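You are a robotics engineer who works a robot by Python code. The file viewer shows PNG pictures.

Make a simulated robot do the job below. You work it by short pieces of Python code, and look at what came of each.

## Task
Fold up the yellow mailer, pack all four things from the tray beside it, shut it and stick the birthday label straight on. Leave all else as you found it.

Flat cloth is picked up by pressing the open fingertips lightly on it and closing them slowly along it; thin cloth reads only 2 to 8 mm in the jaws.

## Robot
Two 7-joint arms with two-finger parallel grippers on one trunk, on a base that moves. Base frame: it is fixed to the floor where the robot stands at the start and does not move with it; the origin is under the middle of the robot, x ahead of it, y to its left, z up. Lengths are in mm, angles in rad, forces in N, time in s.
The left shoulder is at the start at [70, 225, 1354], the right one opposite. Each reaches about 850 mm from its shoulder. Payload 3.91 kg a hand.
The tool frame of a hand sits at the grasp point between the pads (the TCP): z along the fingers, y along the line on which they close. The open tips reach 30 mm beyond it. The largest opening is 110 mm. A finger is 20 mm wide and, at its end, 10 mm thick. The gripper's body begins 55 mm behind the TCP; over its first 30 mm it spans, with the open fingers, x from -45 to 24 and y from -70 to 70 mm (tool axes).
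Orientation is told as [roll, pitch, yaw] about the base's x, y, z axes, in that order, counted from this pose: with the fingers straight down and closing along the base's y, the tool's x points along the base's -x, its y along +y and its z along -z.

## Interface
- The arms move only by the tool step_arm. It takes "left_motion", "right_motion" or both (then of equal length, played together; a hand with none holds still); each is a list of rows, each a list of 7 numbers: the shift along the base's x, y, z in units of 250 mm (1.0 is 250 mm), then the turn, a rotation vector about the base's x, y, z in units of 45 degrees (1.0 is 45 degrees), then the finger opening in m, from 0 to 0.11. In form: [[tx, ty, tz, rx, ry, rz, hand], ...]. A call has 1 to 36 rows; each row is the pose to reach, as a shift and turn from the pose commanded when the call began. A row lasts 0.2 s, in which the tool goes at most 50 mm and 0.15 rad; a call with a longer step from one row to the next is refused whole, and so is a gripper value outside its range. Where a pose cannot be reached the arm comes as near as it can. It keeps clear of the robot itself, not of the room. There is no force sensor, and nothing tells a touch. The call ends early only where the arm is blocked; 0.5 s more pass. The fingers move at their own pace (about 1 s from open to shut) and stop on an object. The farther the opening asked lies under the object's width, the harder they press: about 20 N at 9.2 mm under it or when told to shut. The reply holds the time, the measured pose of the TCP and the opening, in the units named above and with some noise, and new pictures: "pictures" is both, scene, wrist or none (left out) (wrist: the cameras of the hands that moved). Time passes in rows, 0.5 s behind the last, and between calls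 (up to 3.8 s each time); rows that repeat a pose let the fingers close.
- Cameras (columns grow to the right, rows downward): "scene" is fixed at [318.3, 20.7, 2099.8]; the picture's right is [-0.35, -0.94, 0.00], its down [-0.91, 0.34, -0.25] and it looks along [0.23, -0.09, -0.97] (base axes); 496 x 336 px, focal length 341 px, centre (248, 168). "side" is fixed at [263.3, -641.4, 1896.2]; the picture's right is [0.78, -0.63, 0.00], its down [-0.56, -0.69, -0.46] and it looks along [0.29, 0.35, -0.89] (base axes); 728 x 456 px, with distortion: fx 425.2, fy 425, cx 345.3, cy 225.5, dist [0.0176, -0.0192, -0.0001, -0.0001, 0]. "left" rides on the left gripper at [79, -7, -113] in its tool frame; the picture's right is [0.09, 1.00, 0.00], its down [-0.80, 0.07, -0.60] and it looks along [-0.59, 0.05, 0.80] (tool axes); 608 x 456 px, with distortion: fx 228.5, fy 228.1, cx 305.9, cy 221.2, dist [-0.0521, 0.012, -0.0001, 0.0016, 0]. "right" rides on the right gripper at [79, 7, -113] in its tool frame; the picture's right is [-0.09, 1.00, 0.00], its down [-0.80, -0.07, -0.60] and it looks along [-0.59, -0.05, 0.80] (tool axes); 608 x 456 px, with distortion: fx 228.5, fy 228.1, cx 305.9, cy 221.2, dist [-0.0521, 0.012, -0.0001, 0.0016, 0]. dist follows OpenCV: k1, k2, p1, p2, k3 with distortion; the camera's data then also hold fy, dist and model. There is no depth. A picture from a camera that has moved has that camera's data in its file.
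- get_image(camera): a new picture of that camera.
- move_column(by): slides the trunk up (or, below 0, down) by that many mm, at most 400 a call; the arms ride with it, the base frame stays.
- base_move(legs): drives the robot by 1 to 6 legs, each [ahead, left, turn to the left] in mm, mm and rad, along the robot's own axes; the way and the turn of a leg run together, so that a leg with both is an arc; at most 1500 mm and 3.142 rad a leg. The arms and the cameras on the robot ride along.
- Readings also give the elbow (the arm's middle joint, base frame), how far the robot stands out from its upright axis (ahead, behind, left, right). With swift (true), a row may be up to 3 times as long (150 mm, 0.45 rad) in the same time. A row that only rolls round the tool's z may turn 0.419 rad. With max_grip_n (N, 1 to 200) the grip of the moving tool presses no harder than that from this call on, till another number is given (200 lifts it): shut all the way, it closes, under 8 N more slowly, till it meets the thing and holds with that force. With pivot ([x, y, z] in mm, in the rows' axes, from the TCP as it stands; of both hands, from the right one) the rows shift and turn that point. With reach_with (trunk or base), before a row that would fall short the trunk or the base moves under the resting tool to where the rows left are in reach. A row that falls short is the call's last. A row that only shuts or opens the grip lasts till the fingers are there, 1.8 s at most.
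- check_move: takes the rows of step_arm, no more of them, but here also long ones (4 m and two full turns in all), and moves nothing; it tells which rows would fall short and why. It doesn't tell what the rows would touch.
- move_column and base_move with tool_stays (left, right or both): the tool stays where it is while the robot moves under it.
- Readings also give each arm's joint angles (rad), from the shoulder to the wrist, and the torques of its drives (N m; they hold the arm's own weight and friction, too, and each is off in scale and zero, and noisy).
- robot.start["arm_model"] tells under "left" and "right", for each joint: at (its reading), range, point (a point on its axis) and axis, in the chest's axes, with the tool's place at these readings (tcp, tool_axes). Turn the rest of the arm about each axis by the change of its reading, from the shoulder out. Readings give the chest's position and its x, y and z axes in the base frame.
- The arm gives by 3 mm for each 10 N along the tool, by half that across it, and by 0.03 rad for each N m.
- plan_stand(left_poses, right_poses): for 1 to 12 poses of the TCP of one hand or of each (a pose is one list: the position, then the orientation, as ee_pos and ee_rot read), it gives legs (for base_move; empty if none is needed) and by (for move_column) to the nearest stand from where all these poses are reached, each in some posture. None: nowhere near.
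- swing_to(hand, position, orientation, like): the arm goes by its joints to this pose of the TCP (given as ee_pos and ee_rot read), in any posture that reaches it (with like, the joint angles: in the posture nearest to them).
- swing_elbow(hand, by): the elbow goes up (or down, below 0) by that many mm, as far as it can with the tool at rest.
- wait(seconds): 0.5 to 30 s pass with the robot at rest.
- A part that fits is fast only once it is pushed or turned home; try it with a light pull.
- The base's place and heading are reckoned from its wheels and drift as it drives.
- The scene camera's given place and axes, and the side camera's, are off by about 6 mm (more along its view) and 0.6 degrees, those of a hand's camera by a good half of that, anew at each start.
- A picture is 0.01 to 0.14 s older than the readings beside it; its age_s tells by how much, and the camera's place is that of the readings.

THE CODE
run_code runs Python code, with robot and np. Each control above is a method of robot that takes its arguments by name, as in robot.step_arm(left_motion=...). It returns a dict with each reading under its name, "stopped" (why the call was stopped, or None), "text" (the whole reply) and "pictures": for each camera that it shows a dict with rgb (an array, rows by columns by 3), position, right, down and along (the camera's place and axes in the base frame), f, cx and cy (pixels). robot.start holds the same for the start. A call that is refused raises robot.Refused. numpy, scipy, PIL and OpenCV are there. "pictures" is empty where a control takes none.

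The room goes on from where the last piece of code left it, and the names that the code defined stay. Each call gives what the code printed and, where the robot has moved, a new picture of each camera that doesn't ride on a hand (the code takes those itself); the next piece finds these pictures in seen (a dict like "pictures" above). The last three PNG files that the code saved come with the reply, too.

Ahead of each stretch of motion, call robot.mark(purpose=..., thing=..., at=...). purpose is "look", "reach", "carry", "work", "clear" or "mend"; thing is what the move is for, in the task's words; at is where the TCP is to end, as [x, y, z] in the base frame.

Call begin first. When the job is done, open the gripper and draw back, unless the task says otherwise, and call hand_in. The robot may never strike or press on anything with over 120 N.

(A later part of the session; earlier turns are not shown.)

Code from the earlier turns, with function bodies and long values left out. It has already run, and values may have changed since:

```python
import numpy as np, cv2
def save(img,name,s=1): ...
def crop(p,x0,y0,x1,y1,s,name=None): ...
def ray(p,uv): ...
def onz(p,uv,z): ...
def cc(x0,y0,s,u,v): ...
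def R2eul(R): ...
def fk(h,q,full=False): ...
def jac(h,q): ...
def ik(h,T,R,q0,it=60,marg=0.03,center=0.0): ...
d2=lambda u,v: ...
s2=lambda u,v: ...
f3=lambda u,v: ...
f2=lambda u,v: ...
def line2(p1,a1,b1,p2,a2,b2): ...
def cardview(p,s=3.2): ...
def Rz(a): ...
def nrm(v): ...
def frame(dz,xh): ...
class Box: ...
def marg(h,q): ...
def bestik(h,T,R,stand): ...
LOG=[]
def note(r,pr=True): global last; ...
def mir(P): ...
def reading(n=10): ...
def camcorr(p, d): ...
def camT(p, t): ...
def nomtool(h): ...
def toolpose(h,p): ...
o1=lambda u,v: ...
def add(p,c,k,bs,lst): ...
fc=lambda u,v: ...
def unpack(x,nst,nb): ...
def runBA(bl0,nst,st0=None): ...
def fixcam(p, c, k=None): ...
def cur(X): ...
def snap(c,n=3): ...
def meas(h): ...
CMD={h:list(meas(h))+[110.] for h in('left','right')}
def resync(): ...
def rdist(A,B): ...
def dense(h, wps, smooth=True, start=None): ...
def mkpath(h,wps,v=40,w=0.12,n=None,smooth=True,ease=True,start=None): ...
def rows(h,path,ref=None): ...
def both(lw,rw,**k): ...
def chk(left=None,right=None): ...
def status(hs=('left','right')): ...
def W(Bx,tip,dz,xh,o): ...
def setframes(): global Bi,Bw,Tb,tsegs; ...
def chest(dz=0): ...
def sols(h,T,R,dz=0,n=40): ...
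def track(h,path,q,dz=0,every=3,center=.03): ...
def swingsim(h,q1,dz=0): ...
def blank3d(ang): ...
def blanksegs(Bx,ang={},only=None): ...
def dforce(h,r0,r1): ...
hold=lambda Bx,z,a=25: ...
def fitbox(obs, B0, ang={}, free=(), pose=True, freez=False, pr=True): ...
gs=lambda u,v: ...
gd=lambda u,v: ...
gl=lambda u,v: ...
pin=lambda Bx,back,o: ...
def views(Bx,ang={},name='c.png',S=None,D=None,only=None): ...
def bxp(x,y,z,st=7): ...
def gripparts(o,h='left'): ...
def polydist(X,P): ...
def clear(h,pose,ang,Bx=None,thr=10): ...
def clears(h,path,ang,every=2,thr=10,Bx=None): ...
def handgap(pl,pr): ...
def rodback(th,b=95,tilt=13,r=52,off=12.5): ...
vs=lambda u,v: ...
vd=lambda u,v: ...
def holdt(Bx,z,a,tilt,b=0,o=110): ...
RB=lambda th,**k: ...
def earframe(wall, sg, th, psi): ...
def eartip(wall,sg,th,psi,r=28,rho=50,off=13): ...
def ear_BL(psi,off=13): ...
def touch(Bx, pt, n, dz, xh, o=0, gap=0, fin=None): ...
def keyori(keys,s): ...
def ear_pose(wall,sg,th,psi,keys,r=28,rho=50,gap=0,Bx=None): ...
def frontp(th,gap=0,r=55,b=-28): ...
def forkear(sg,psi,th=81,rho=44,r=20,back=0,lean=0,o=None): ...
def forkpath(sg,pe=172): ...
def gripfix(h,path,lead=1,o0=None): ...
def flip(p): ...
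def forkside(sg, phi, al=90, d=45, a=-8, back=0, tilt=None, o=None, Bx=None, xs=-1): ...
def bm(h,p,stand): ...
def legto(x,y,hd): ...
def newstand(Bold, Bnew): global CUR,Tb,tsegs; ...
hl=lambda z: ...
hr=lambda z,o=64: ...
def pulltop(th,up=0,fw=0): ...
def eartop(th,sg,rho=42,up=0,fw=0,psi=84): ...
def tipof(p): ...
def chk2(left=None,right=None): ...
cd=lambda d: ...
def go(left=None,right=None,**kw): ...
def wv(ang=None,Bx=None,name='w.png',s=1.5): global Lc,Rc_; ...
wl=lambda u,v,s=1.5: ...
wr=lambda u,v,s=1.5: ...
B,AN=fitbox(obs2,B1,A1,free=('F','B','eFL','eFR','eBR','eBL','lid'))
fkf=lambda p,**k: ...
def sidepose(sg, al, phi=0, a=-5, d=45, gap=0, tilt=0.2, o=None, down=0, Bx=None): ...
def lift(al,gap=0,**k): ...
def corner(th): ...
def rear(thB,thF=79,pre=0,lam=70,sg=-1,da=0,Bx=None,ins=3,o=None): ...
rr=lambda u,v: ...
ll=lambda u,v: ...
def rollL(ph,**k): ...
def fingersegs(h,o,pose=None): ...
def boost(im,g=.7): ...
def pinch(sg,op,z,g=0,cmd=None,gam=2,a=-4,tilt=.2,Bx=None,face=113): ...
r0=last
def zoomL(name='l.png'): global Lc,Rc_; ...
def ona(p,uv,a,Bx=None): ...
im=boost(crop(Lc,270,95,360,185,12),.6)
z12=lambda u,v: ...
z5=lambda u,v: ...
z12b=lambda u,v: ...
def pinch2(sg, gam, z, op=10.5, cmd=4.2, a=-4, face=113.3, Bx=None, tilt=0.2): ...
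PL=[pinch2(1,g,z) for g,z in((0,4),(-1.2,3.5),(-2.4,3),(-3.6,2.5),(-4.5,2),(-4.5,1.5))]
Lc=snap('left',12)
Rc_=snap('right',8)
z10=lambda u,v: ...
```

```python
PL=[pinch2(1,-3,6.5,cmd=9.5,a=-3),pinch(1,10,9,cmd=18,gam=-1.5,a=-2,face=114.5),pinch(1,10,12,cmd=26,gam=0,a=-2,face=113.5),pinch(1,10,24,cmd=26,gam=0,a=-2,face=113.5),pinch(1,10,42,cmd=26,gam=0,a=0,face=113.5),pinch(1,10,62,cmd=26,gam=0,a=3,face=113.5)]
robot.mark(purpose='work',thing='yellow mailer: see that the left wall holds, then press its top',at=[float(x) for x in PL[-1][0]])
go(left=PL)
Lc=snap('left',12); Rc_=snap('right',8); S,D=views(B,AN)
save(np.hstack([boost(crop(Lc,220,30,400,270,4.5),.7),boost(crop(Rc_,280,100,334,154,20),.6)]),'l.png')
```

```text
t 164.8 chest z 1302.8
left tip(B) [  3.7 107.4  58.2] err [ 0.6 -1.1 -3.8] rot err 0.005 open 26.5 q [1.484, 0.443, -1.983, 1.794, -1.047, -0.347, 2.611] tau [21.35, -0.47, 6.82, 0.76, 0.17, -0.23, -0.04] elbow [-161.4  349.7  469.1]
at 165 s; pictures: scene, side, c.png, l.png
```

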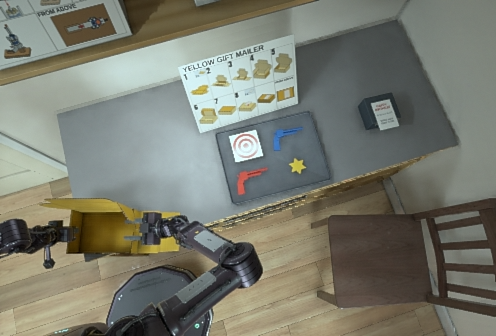

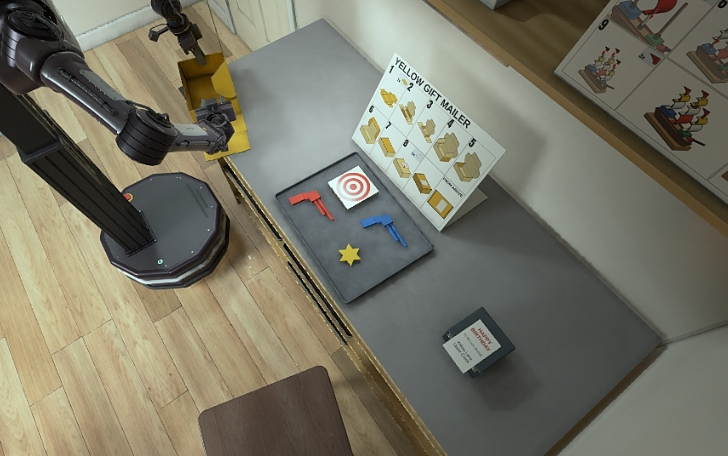

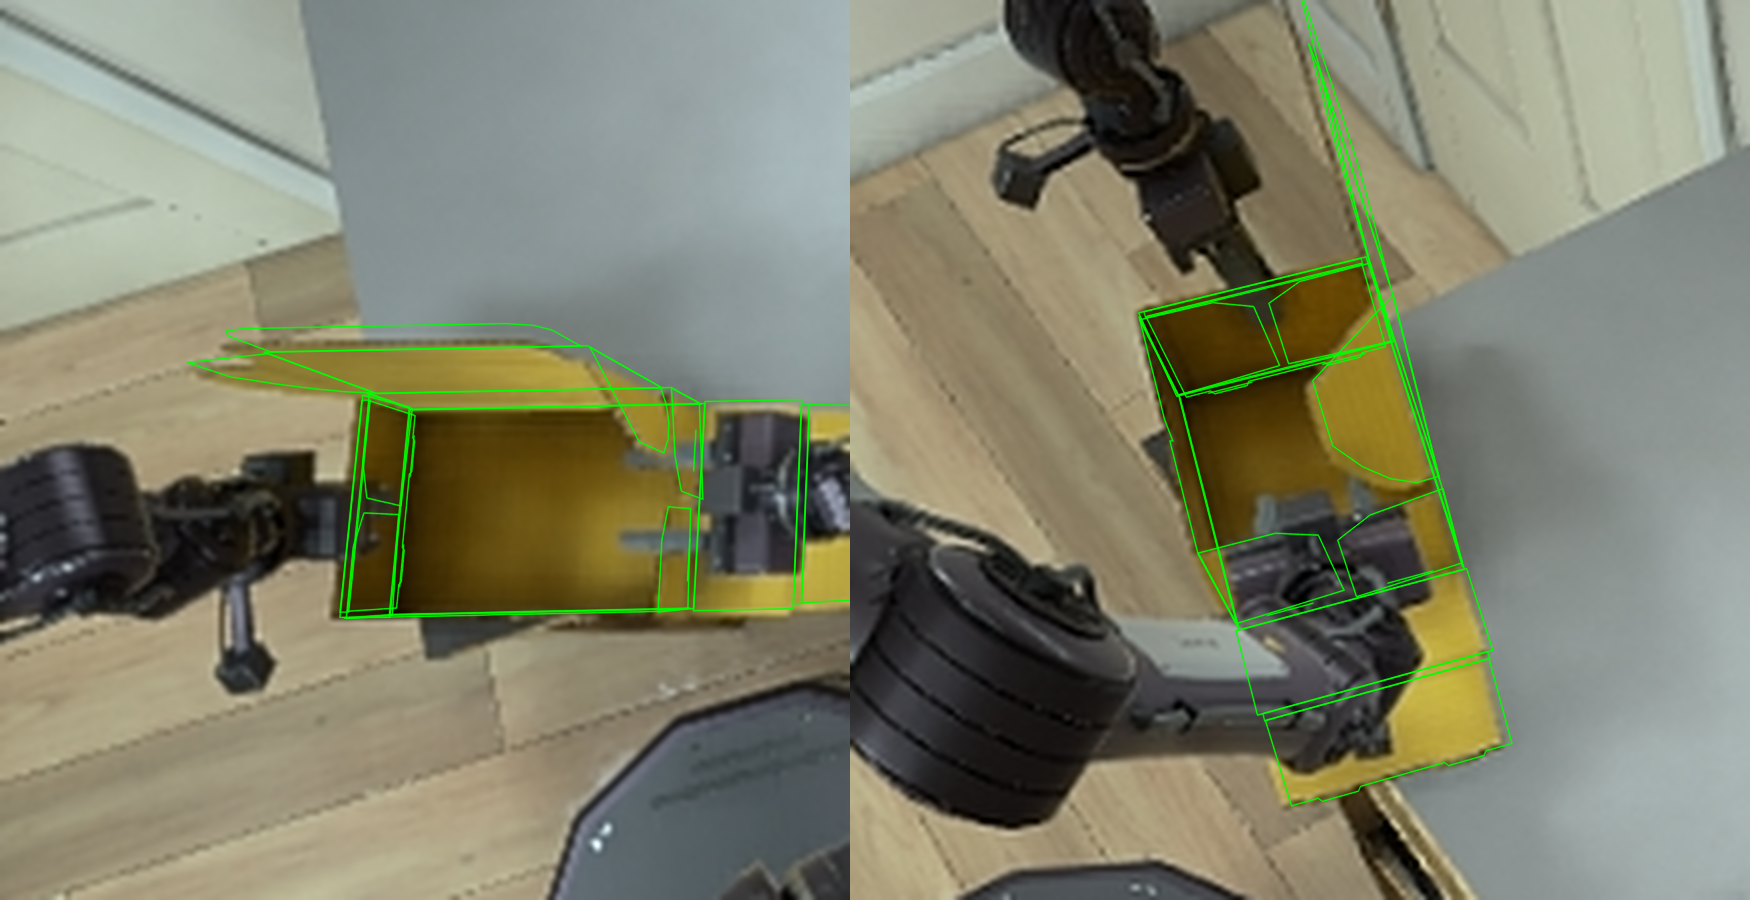

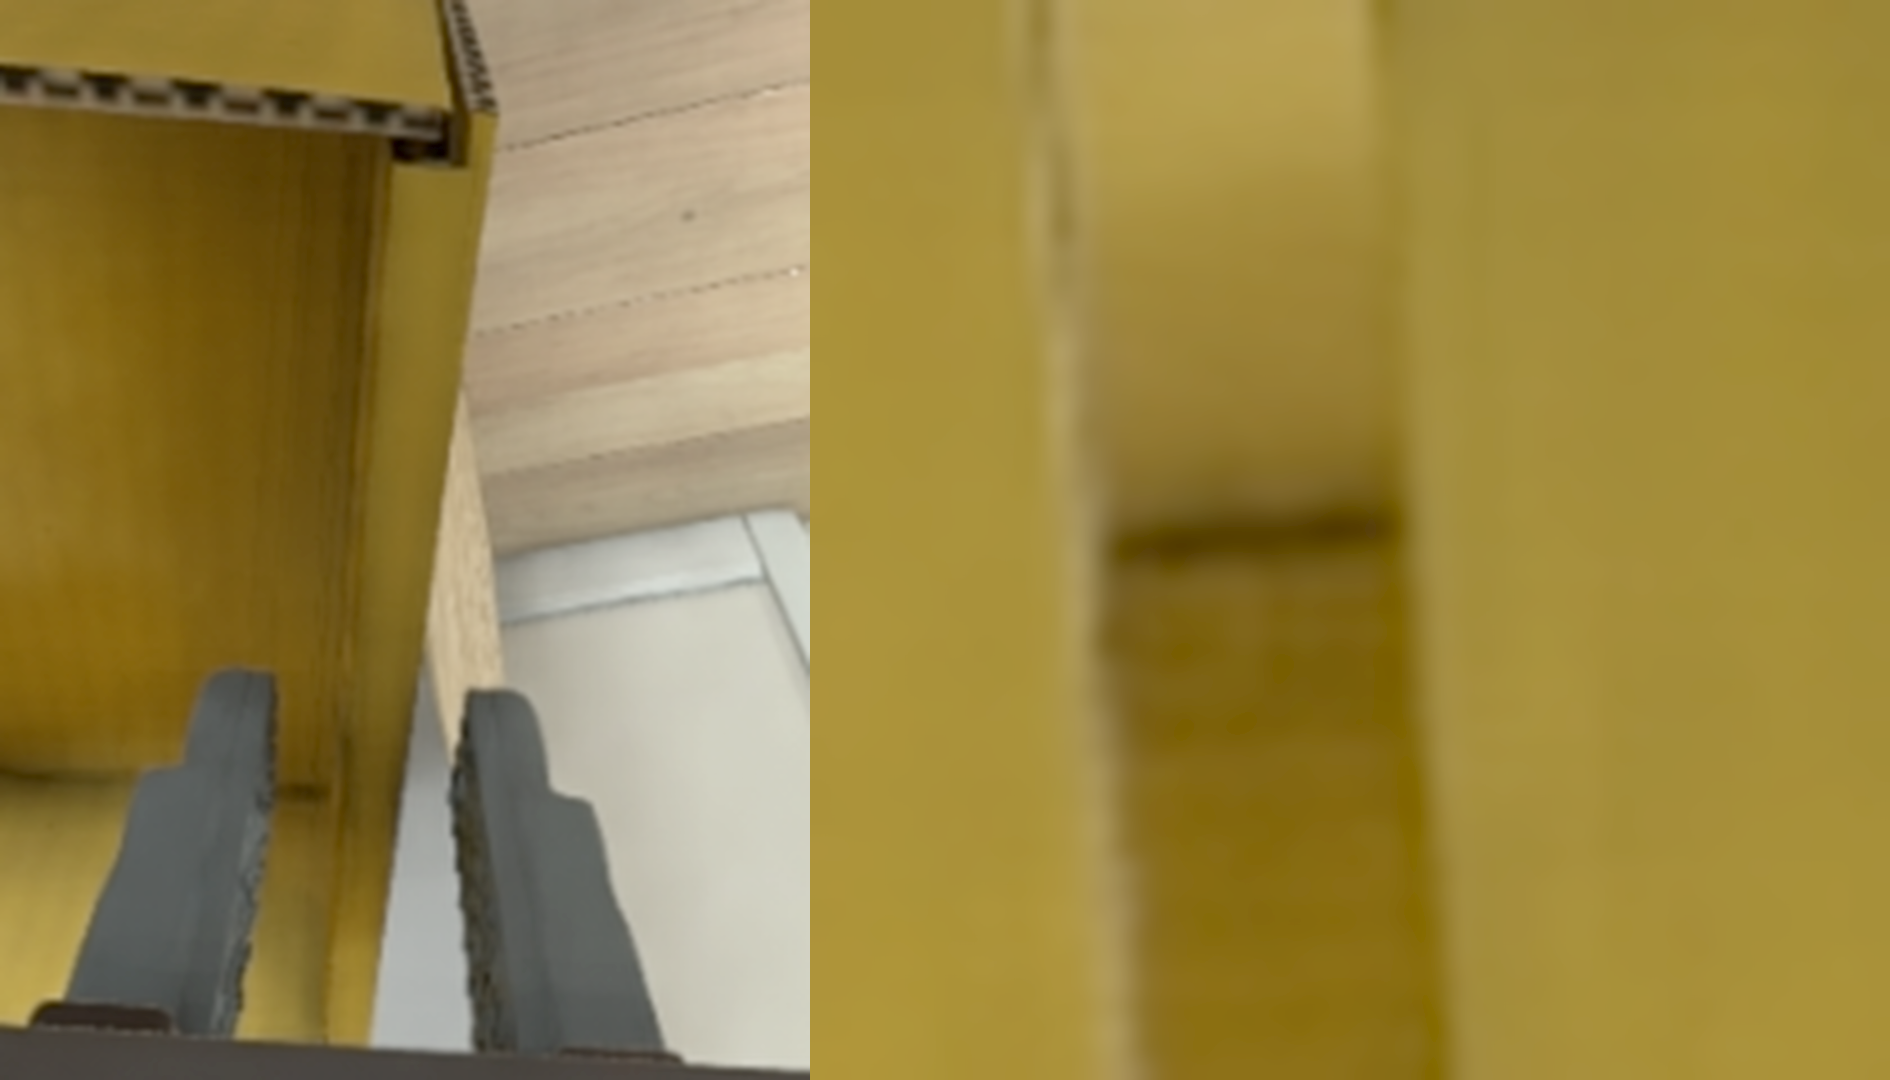

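```python
def spinepress(sg,z,o=64,a=-2,b=101.5,Bx=None): return W(Bx or B,(a,sg*b,z),(0,sg*.04,-1),(0,sg,0),o)
wl_=[W(B,(0,108,86),(.16,0,-1),(-1,.15,0),30),W(B,(-6,105,96),(.08,.02,-1),(-.7,.7,0),48),spinepress(1,90,a=-3),spinepress(1,82)]
pl=mkpath('left',wl_,v=20,w=.14)+[spinepress(1,z) for z in(78,75,72.5,71,71)]
AN.update(B=89,F=89,lid=1)
clears('left',pl,AN,every=1,thr=10)
PL=gripfix('left',pl); t=chk2(left=PL); print(t,len(PL))
if t.startswith('every'):
    r0=last
    robot.mark(purpose='work',thing="yellow mailer: press the left wall's top down and hold the box",at=[float(x) for x in PL[-1][0]])
    go(left=PL); print(dforce('left',r0,last))
    S,D=views(B,AN); wv(None)
```

```text
left 13 [ -2.  101.5  82. ] {'fin+:oL': 9, 'fin+:sL': 10, 'fin+:iL': 9, 'fin-:oL': 9, 'fin-:sL': 10, 'fin-:iL': 9}
left 14 [ -2.  101.5  78. ] {'fin+:eBL': 10, 'fin+:oL': 5, 'fin+:sL': 6, 'fin+:iL': 5, 'fin-:eFL': 10, 'fin-:oL': 5, 'fin-:sL': 6, 'fin-:iL': 5}
left 15 [ -2.  101.5  75. ] {'fin+:eBL': 7, 'fin+:oL': 2, 'fin+:sL': 3, 'fin+:iL': 2, 'fin-:eFL': 7, 'fin-:oL': 2, 'fin-:sL': 3, 'fin-:iL': 2}
left 16 [ -2.  101.5  72.5] {'fin+:eBL': 4, 'fin+:oL': 0, 'fin+:sL': 0, 'fin+:iL': 1, 'fin-:eFL': 4, 'fin-:oL': 0, 'fin-:sL': 0, 'fin-:iL': 1}
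left 17 [ -2.  101.5  71. ] {'fin+:eBL': 3, 'fin+:oL': 0, 'fin+:sL': 1, 'fin+:iL': 1, 'fin-:eFL': 3, 'fin-:oL': 0, 'fin-:sL': 1, 'fin-:iL': 1}
left 18 [ -2.  101.5  71. ] {'fin+:eBL': 3, 'fin+:oL': 0, 'fin+:sL': 1, 'fin+:iL': 1, 'fin-:eFL': 3, 'fin-:oL': 0, 'fin-:sL': 1, 'fin-:iL': 1}
every row is in reach 19
t 168.7 chest z 1300.7
left tip(B) [-1.2 98.1 74.3] err [ 0.7 -3.5  3.3] rot err 0.003 open 63.7 q [1.696, 0.227, -2.168, 1.677, -1.031, 0.045, 1.169] tau [16.88, -0.14, 4.02, -0.82, 0.3, -0.47, -0.01] elbow [-125.8  296.4  521.6]
[  2.2   0.8 -12.9]
at 169 s; pictures: scene, side, c.png, w.png
```

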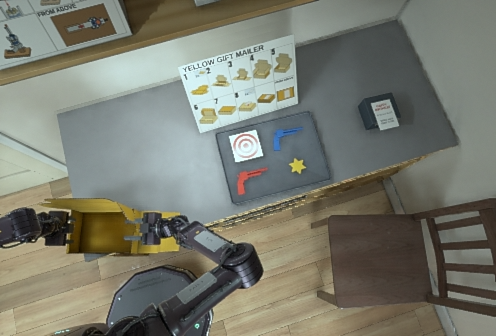

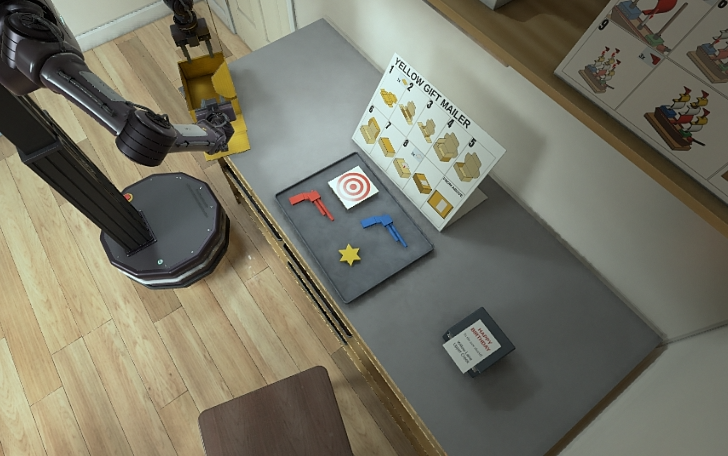

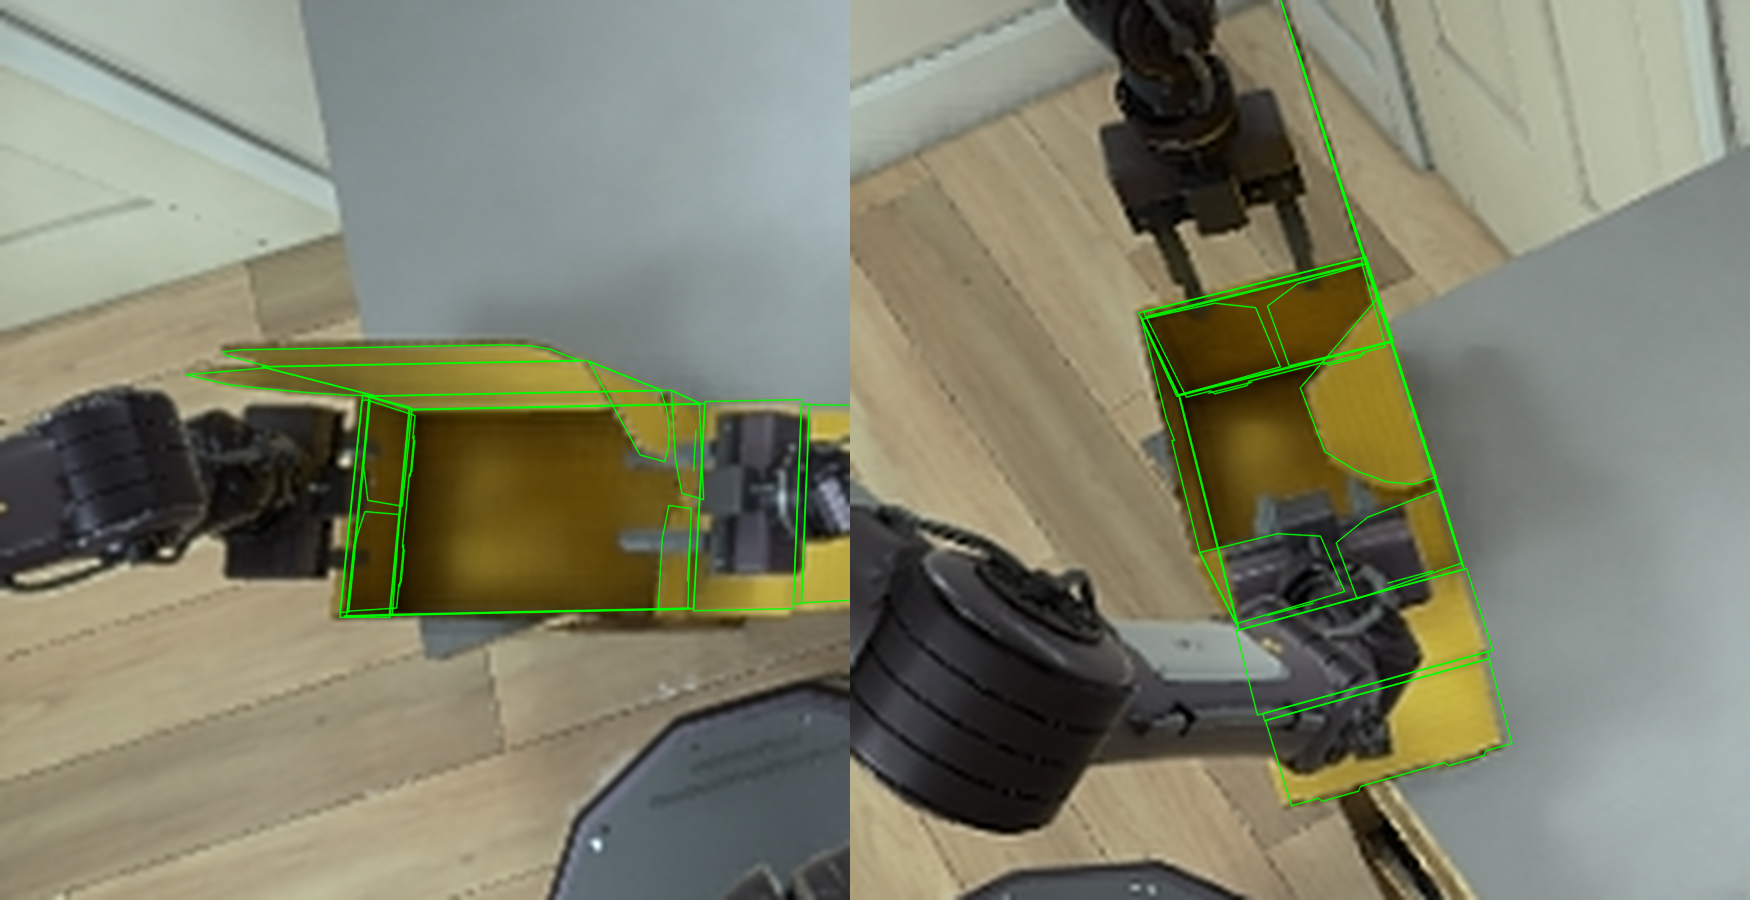

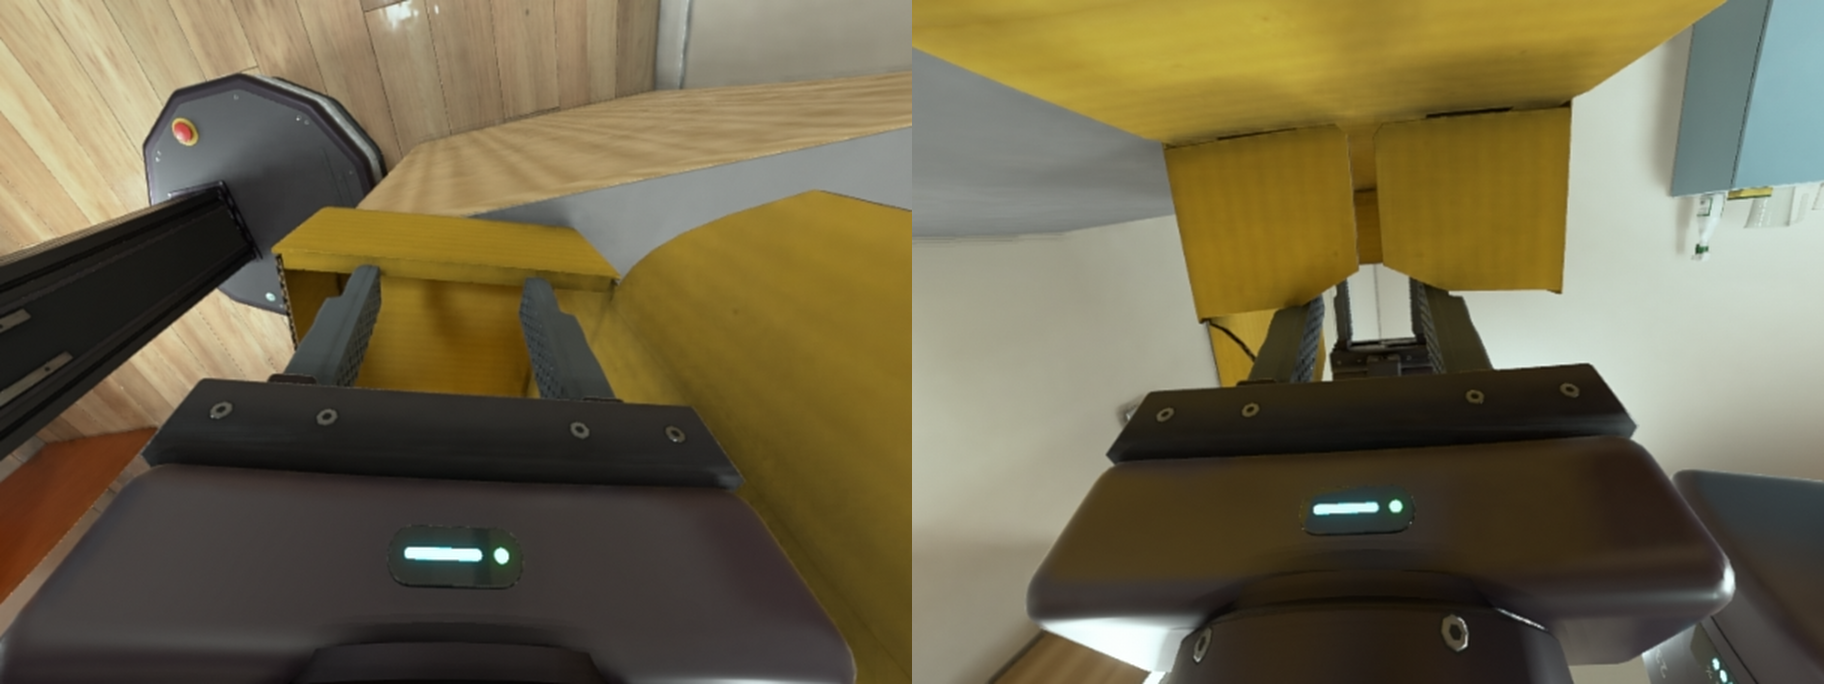

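```python
AN.update(oL=90,iL=180,sL=90,eBL=90,eFL=90)
ob=[(D,'wR',(270,-167),vd(1306,385)),(D,'wR',(220,-167),vd(1333,452)),(S,'wL',(270,167),vs(192,372))]
_,A_=fitbox(ob,B,AN,free=('wR','lid'),pose=False)
def lidpt(ang,panel,a,b,z=0): blank3d(ang); return (blank3d.FR[panel]@np.array([a,b,z,1.]))[:3]
def lidn(ang,panel='lid'): blank3d(ang); return blank3d.FR[panel][:3,2]
def pushwing(th,w,yaw=30,dn=20,u=66,s=38,gap=0):
    ang=dict(AN,B=85,lid=5-th,wR=w); y=np.radians(yaw); d=np.radians(dn)
    f=np.array([np.sin(y)*np.cos(d),np.cos(y)*np.cos(d),-np.sin(d)]); n=lidn(ang)
    p0=lidpt(ang,'lid',149.3+u,-102.5-s*np.cos(np.radians(w))+np.interp(w,[10,60],[0,12])); Pw=blank3d(ang)['wR']
    pts=np.vstack([gripparts(0,'right')[k] for k in('fin+','fin-')])
    for off in np.arange(100,-5,-1.):
        ps=W(B,p0+off*n,f,(0,0,-1),0)
        if polydist(B.l(ps[0]+pts@ps[1].T),Pw).min()<1.3: break
    return W(B,p0+(off+gap)*n,f,(0,0,-1),0)
pw=[pushwing(5,60,gap=10)]+[pushwing(th,w) for th,w in((8,56),(20,42),(33,30),(46,20),(59,13),(72,8))]
print([tipof(p) for p in pw])
T,R,o=CMD['right']; Rr=B.R.T@R
up=[(T+[0,0,12],R,o),W(B,(-10,-92,100),Rr[:,2]+[.15,0,0],(0,0,-1),25)]
pr=mkpath('right',up+pw,v=24,w=.13)
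clears('right',pr[:9],dict(AN,B=86,F=86,wR=60),every=1,thr=10)
for (th,w),p in zip(((8,56),(20,42),(33,30),(46,20),(59,13),(72,8)),pw[1:]): print(th,clear('right',p,dict(AN,B=85,F=85,lid=5-th,wR=w),thr=15))
print(len(pr),chk2(right=pr))
```

```text
c [570.4 467.8 802.8] yaw -19.60 in Tb [  81.3 -107.9    2.3] -16.39 {'B': 89.0, 'eBL': 90.0, 'F': 89.0, 'eFL': 90.0, 'eFR': 91.0, 'eBR': 84.0, 'lid': -0.3, 'wR': 60.9, 'oL': 90.0, 'iL': 180.0, 'sL': 90.0} res [0.4 0.6 1.3]
[array([  24.9, -109.5,  143.8]), array([  41.6, -112.7,  144.9]), array([  66.9, -123.1,  148.4]), array([  90.2, -130.6,  146.1]), array([ 110.1, -135.8,  138.9]), array([ 126.9, -138.8,  126.7]), array([ 139.4, -140.1,  110.5])]
right 0 [ -1.  -85.2  80.1] {'fin+:eFR': 7, 'fin-:eBR': 9, 'fin-:wR': 9}
right 4 [  16.1 -105.6  140.4] {'fin-:wR': 9}
right 5 [  36.2 -111.6  144.6] {'fin+:wR': 5, 'fin-:wR': 0}
right 6 [  59.3 -119.9  147.8] {'fin+:wR': 0, 'fin-:wR': 1}
right 7 [  81.1 -127.9  147.4] {'fin+:wR': 10}
8 {'fin+:wR': 11, 'fin-:wR': 1}
20 {'fin+:wR': 11, 'fin-:wR': 1}
33 {'fin+:wR': 10, 'fin-:wR': 1}
46 {'fin+:wR': 9, 'fin-:wR': 1}
59 {'fin+:wR': 7, 'fin-:wR': 1}
72 {'fin+:wR': 4, 'fin-:wR': 0}
12 every row is in reach
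at 169 s; pictures: scene, side
```

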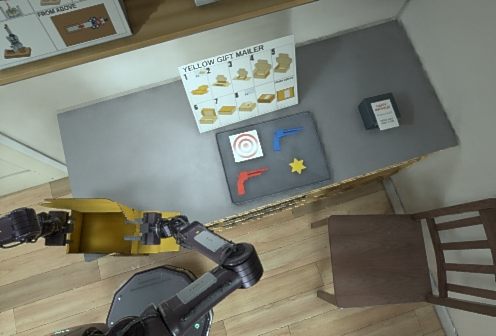

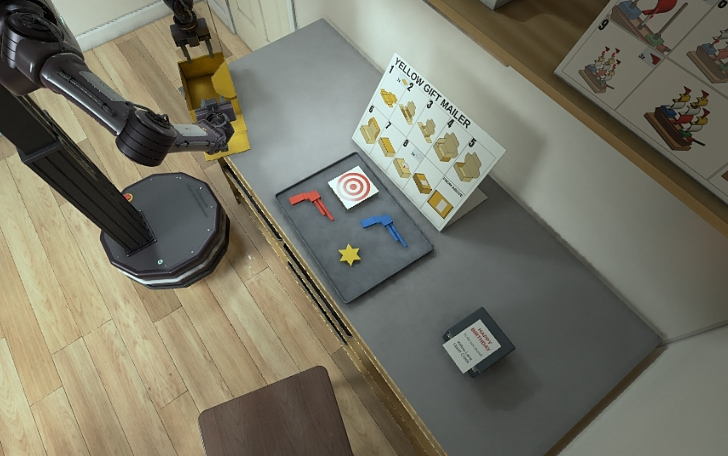

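```python
pw=[pushwing(5,60,gap=12,s=30)]+[pushwing(th,w,s=30) for th,w in((8,56),(20,44),(33,34),(46,26),(59,20),(72,15))]
up=[(T+[0,0,12],R,o),W(B,(-12,-92,100),Rr[:,2]+[.15,0,0],(0,0,-1),0)]
pr1=mkpath('right',up+pw,v=17,w=.13)
def liftR(al,gap=0,Bx=None,**k):
    return sidepose(-1,al,a=np.interp(al,[0,25,70],[-50,-45,-6]),d=np.interp(al,[0,60],[38,45]),gap=gap,tilt=np.interp(al,[0,25,80],[.5,.5,.2]),o=None if al>=90 else np.interp(al,[0,18,45,70,85],[0,0,44,80,96]),Bx=Bx,**k)
ret=[pushwing(52,20,s=34,gap=3),W(B,(55,-170,140),(.5,1,-.4),(-.3,0,-1),0),W(B,(-40,-220,80),(.5,1,-.3),(-1,0,-.8),0),W(B,(-106,-234,10),(.5,1,-.12),(-1,0,-.2),0),W(B,(-98,-233,-31),(.5,1,0),(-1,0,0),0),liftR(0,gap=12)]
pr2=mkpath('right',ret,v=38,w=.14,start=pr1[-1])
Ar=dict(AN,B=85,F=85,lid=-35,wR=35)
clears('right',pr2[2:],Ar,every=1,thr=12)
arc=[liftR(al) for al in (8,20,32,44,56,68,80)]+[liftR(90,gap=0)]
pr3=mkpath('right',arc,v=22,start=pr2[-1])
for p in pr3:
    X=np.vstack([B.l(p[0]+gripparts(p[2])[k]@p[1].T) for k in('fin-','fin+')]); an=np.degrees(np.arctan2(X[:,2]+2.2,-X[:,1]-112)).max(); print(round(an),tipof(p),round(p[2]),clear('right',p,dict(Ar,oR=an),thr=14))
pr4=mkpath('right',[sidepose(-1,90,ph,a=-6) for ph in range(15,181,15)],v=14,w=.07,start=pr3[-1])
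print(len(pr1),len(pr2),len(pr3)); track('right',pr1+pr2+pr3+pr4,last['right_joint angles'],every=7)
print(chk2(right=pr1+pr2)); print(chk2(right=pr1+pr2+pr3+pr4))
```

```text
right 13 [ -50.  -234.   -24.2] {'fin+:iR': 7}
4 [ -49.4 -234.2   -9.9] 0 {'fin+:iR': 2}
10 [ -48.3 -233.8    6. ] 0 {'fin+:iR': 2}
19 [ -46.4 -230.2   24.9] 3 {'fin+:iR': 2}
32 [ -38.5 -219.    41.4] 24 {'fin+:iR': 2}
45 [ -27.2 -202.4   53.4] 45 {'fin+:iR': 2}
57 [ -16.9 -183.    61.9] 62 {'fin+:iR': 1}
67 [  -8.1 -163.6   66.3] 76 {'fin+:iR': 1, 'fin-:TABLE': 13, 'rail:TABLE': 7}
76 [  -6.  -145.1   70.3] 87 {'fin+:iR': 1, 'fin-:TABLE': 12, 'rail:TABLE': 11}
83 [  -5.7 -129.2   73.3] 93 {'fin+:iR': 1, 'fin-:oR': 12, 'fin-:TABLE': 12, 'rail:TABLE': 12}
90 [  -6.  -115.1   75.4] 96 {'fin+:iR': 1, 'fin-:eFR': 6, 'fin-:eBR': 1, 'fin-:oR': 1, 'fin-:TABLE': 13, 'rail:TABLE': 13}
16 16 10
right 0 [0.82, 1.21, -1.79, 1.78, 0.08, 0.57, 0.74] err 0.0 marg 0.73 elbow [-128.  -506.2  412.2] w5 [ -28.5 -340.5  201.6] w6 [  -0.9 -291.6  151.9]
right 7 [0.3, 1.43, -1.3, 2.14, 0.36, 0.1, 0.88] err 0.0 marg 0.37 elbow [-184.6 -541.7  440.7] w5 [-103.8 -344.1  250.7] w6 [ -64.6 -287.5  220.9]
right 14 [0.29, 1.28, -1.06, 1.84, 0.14, 0.24, 0.96] err 0.0 marg 0.67 elbow [-173.2 -526.7  403. ] w5 [ -17.9 -356.8  233.6] w6 [  27.5 -308.1  198.9]
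right 21 [-0.07, 1.54, -1.18, 1.98, 0.6, 0.48, 1.45] err 0.0 marg 0.53 elbow [-200.7 -551.5  471.1] w5 [-145.6 -431.3  217.7] w6 [ -96.3 -391.6  177.4]
right 28 [-0.44, 0.92, -0.92, 1.29, 0.74, 1.06, 2.24] err 0.0 marg 0.72 elbow [-293.3 -503.1  316.9] w5 [-258.3 -440.4   40.3] w6 [-201.1 -430.5   -7.2]
right 35 [-0.59, 0.97, -0.47, 1.52, 0.22, 1.04, 2.13] err 0.0 marg 0.56 elbow [-301.9 -519.   340.8] w5 [-177.3 -439.4   96.2] w6 [-130.2 -419.    41.4]
right 42 [-0.29, 0.96, -0.51, 1.65, -0.26, 0.81, 1.94] err 0.0 marg 0.86 elbow [-256.  -504.6  320.7] w5 [ -78.3 -371.7  140.5] w6 [ -49.1 -327.9   87.2]
right 49 [-0.32, 1.06, -0.44, 1.93, -0.37, 0.27, 1.96] err 0.0 marg 0.59 elbow [-246.7 -521.3  347.8] w5 [ -70.6 -342.9  210.5] w6 [ -49.1 -288.8  163.2]
right 56 [-0.08, 1.02, -0.54, 2.08, -0.65, -0.35, 2.06] err 0.0 marg 0.44 elbow [-215.8 -504.7  331.9] w5 [ -50.8 -282.   262.2] w6 [ -49.1 -220.5  219.3]
right 63 [0.23, 0.77, -0.7, 2.02, -1.22, -0.87, 2.39] err 0.0 marg 0.25 elbow [-167.4 -440.6  284.8] w5 [ -17.3 -197.5  288.4] w6 [ -49.1 -147.   242.9]
right 67 [0.82, 0.74, -1.35, 1.94, -1.41, -0.8, 2.9] err 0.0 marg 0.06 elbow [ -65.3 -399.5  342.1] w5 [  -8.1 -121.8  306.6] w6 [ -49.1 -108.9  245.1]
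every row is in reach
every row is in reach
at 169 s; pictures: scene, side
```

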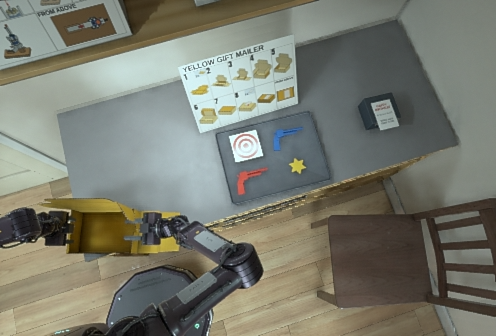

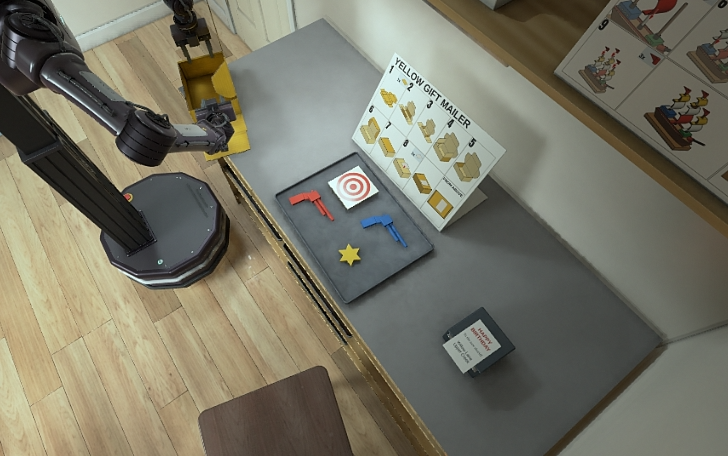

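```python
PR=[(p[0],p[1],45.3 if i<1 else 0.) for i,p in enumerate(pr1+pr2)]
robot.mark(purpose='work',thing='yellow mailer: right wing and lid back, then under the right side wall',at=[float(x) for x in PR[-1][0]])
go(right=PR); status(('left',))
AN.update(B=85,F=85,lid=-35,wR=30)
S,D=views(B,AN); wv(AN)
```

```text
t 175.8 chest z 1304.2
right tip(B) [ -48.5 -237.6  -24.8] err [ 1.6 -3.7 -0.5] rot err 0.004 open 0.0 q [-0.119, 0.812, -1.262, 0.97, 1.197, 1.023, 2.831] tau [1.76, 9.41, 1.34, 2.63, 1.64, 0.14, 0.05] elbow [-248.8 -467.7  280.9]
t 175.8 chest z 1304.2
left tip(B) [-0.5 97.7 71.8] err [ 1.7 -3.9  0.8] rot err 0.006 open 63.3 q [1.686, 0.222, -2.173, 1.662, -1.028, 0.051, 1.159] tau [16.8, 0.92, 3.23, 0.01, -0.02, -0.32, -0.01] elbow [-126.8  294.9  523.2]
at 176 s; pictures: scene, side, c.png, w.png
```

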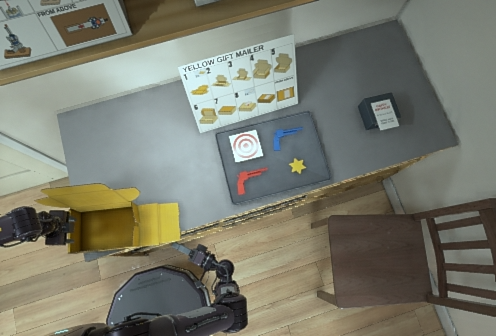

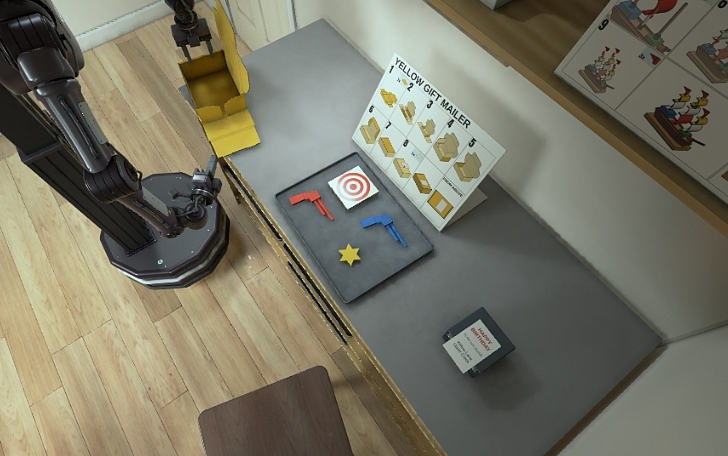

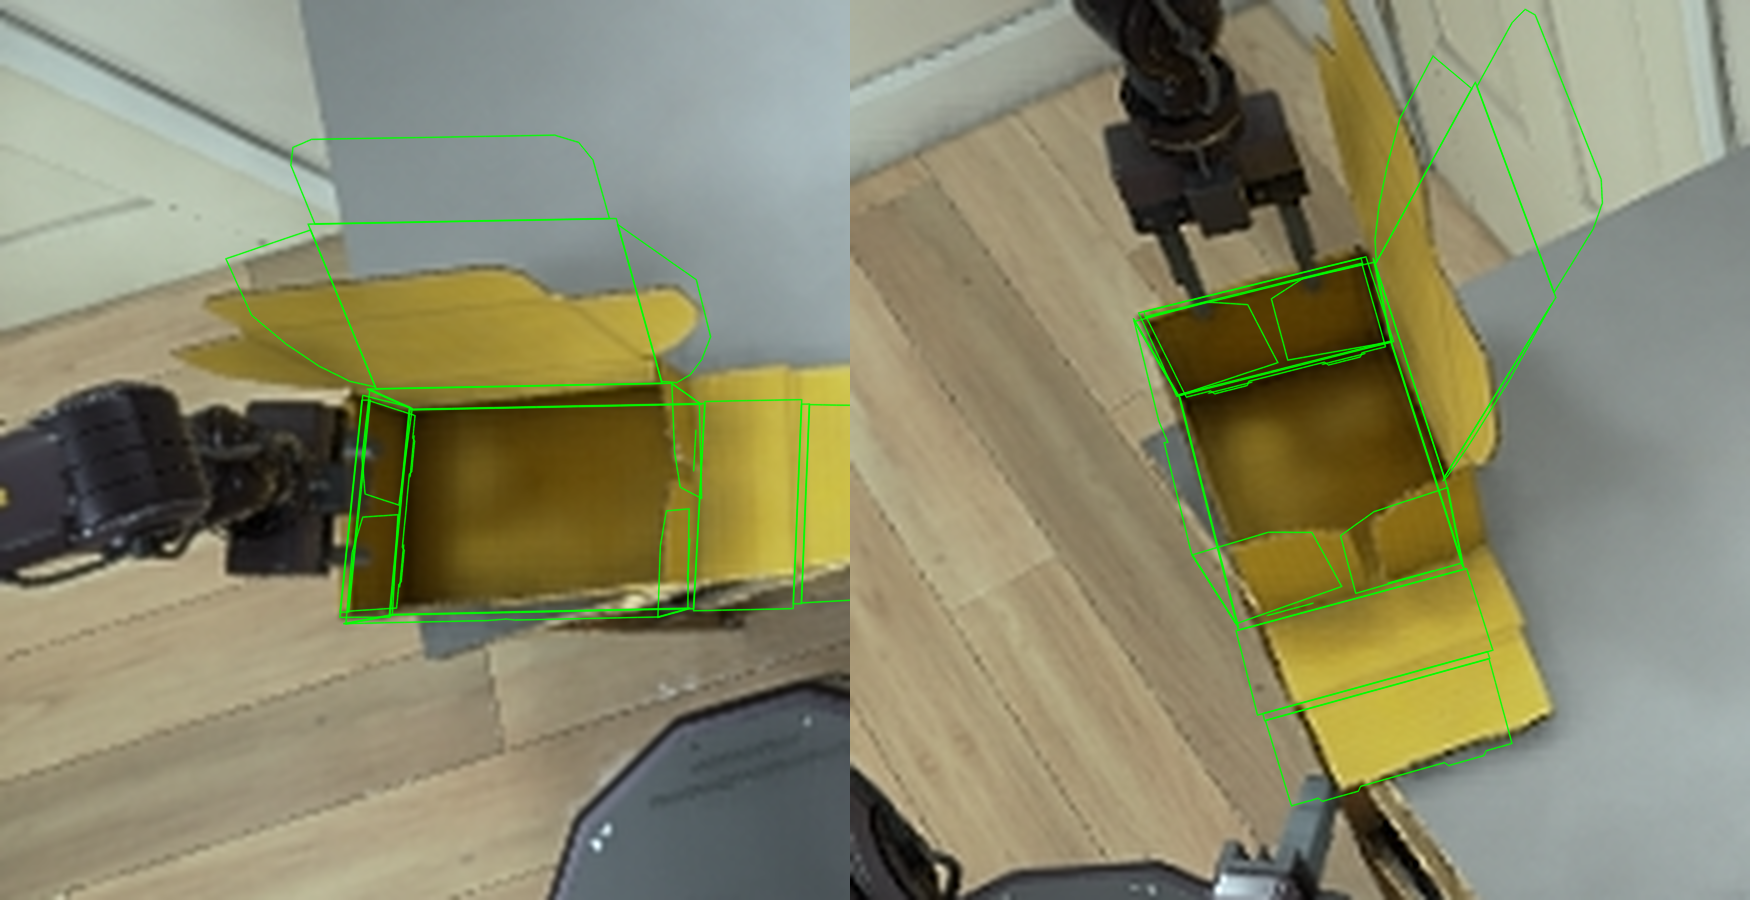

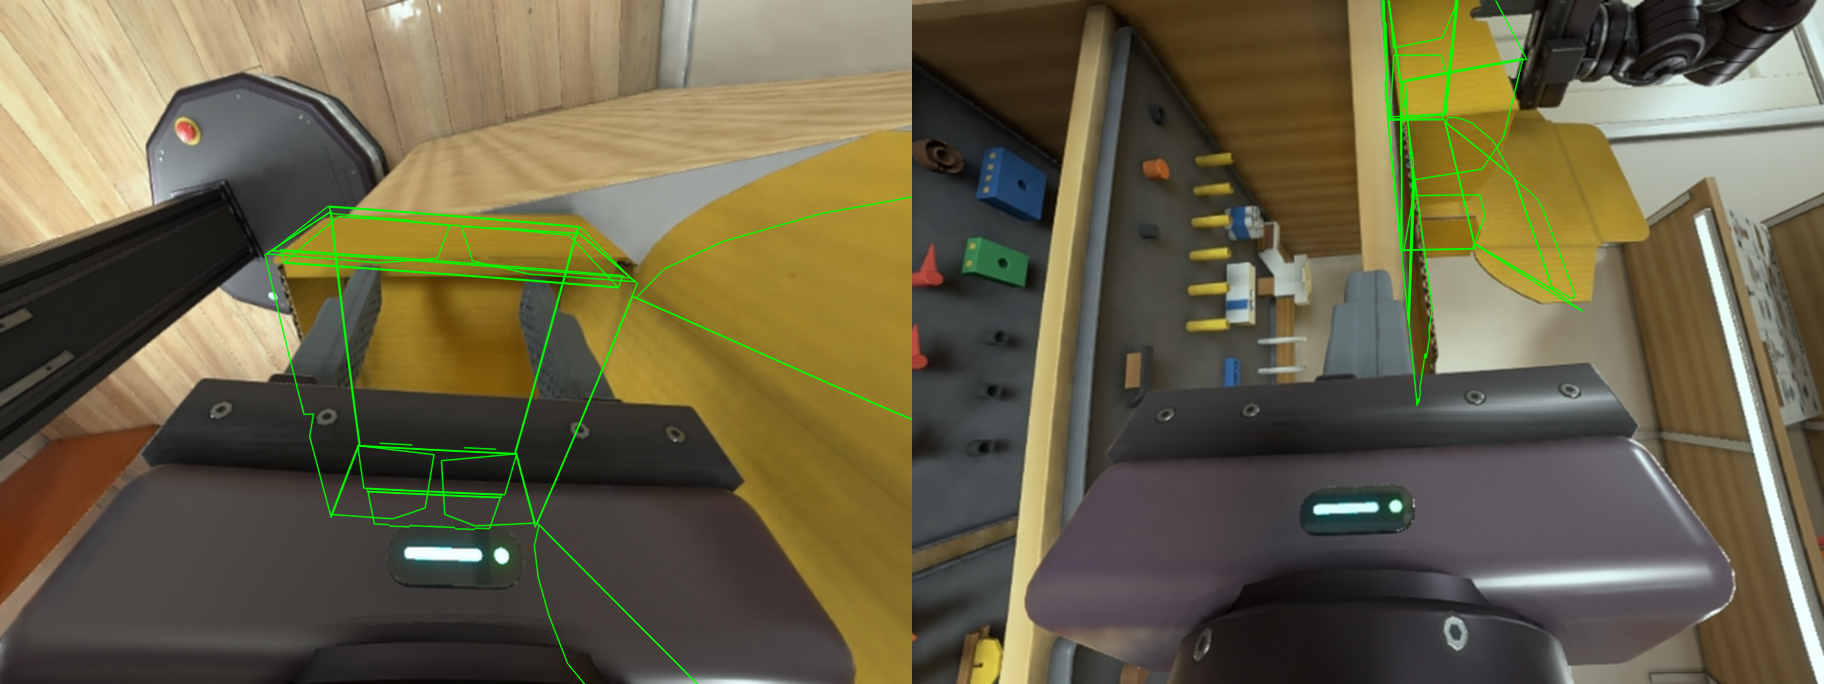

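```python
S,D=snap('scene',10),snap('side',10); Lc=snap('left',8); Rc_=snap('right',8)
save(np.vstack([boost(crop(Lc,170,120,450,230,6)),]),'l.png')
save(np.hstack([boost(crop(S,25,175,190,265,6)),boost(crop(D,170,0,270,165,6))[:, :][:540]*0+0 if False else boost(crop(D,170,40,270,165,6))[:540]]),'c2.png')
save(boost(crop(D,165,0,275,165,8)),'d.png'); save(boost(crop(S,25,175,190,265,10)),'s.png')
```

```text
at 176 s; pictures: c2.png, d.png, s.png
```

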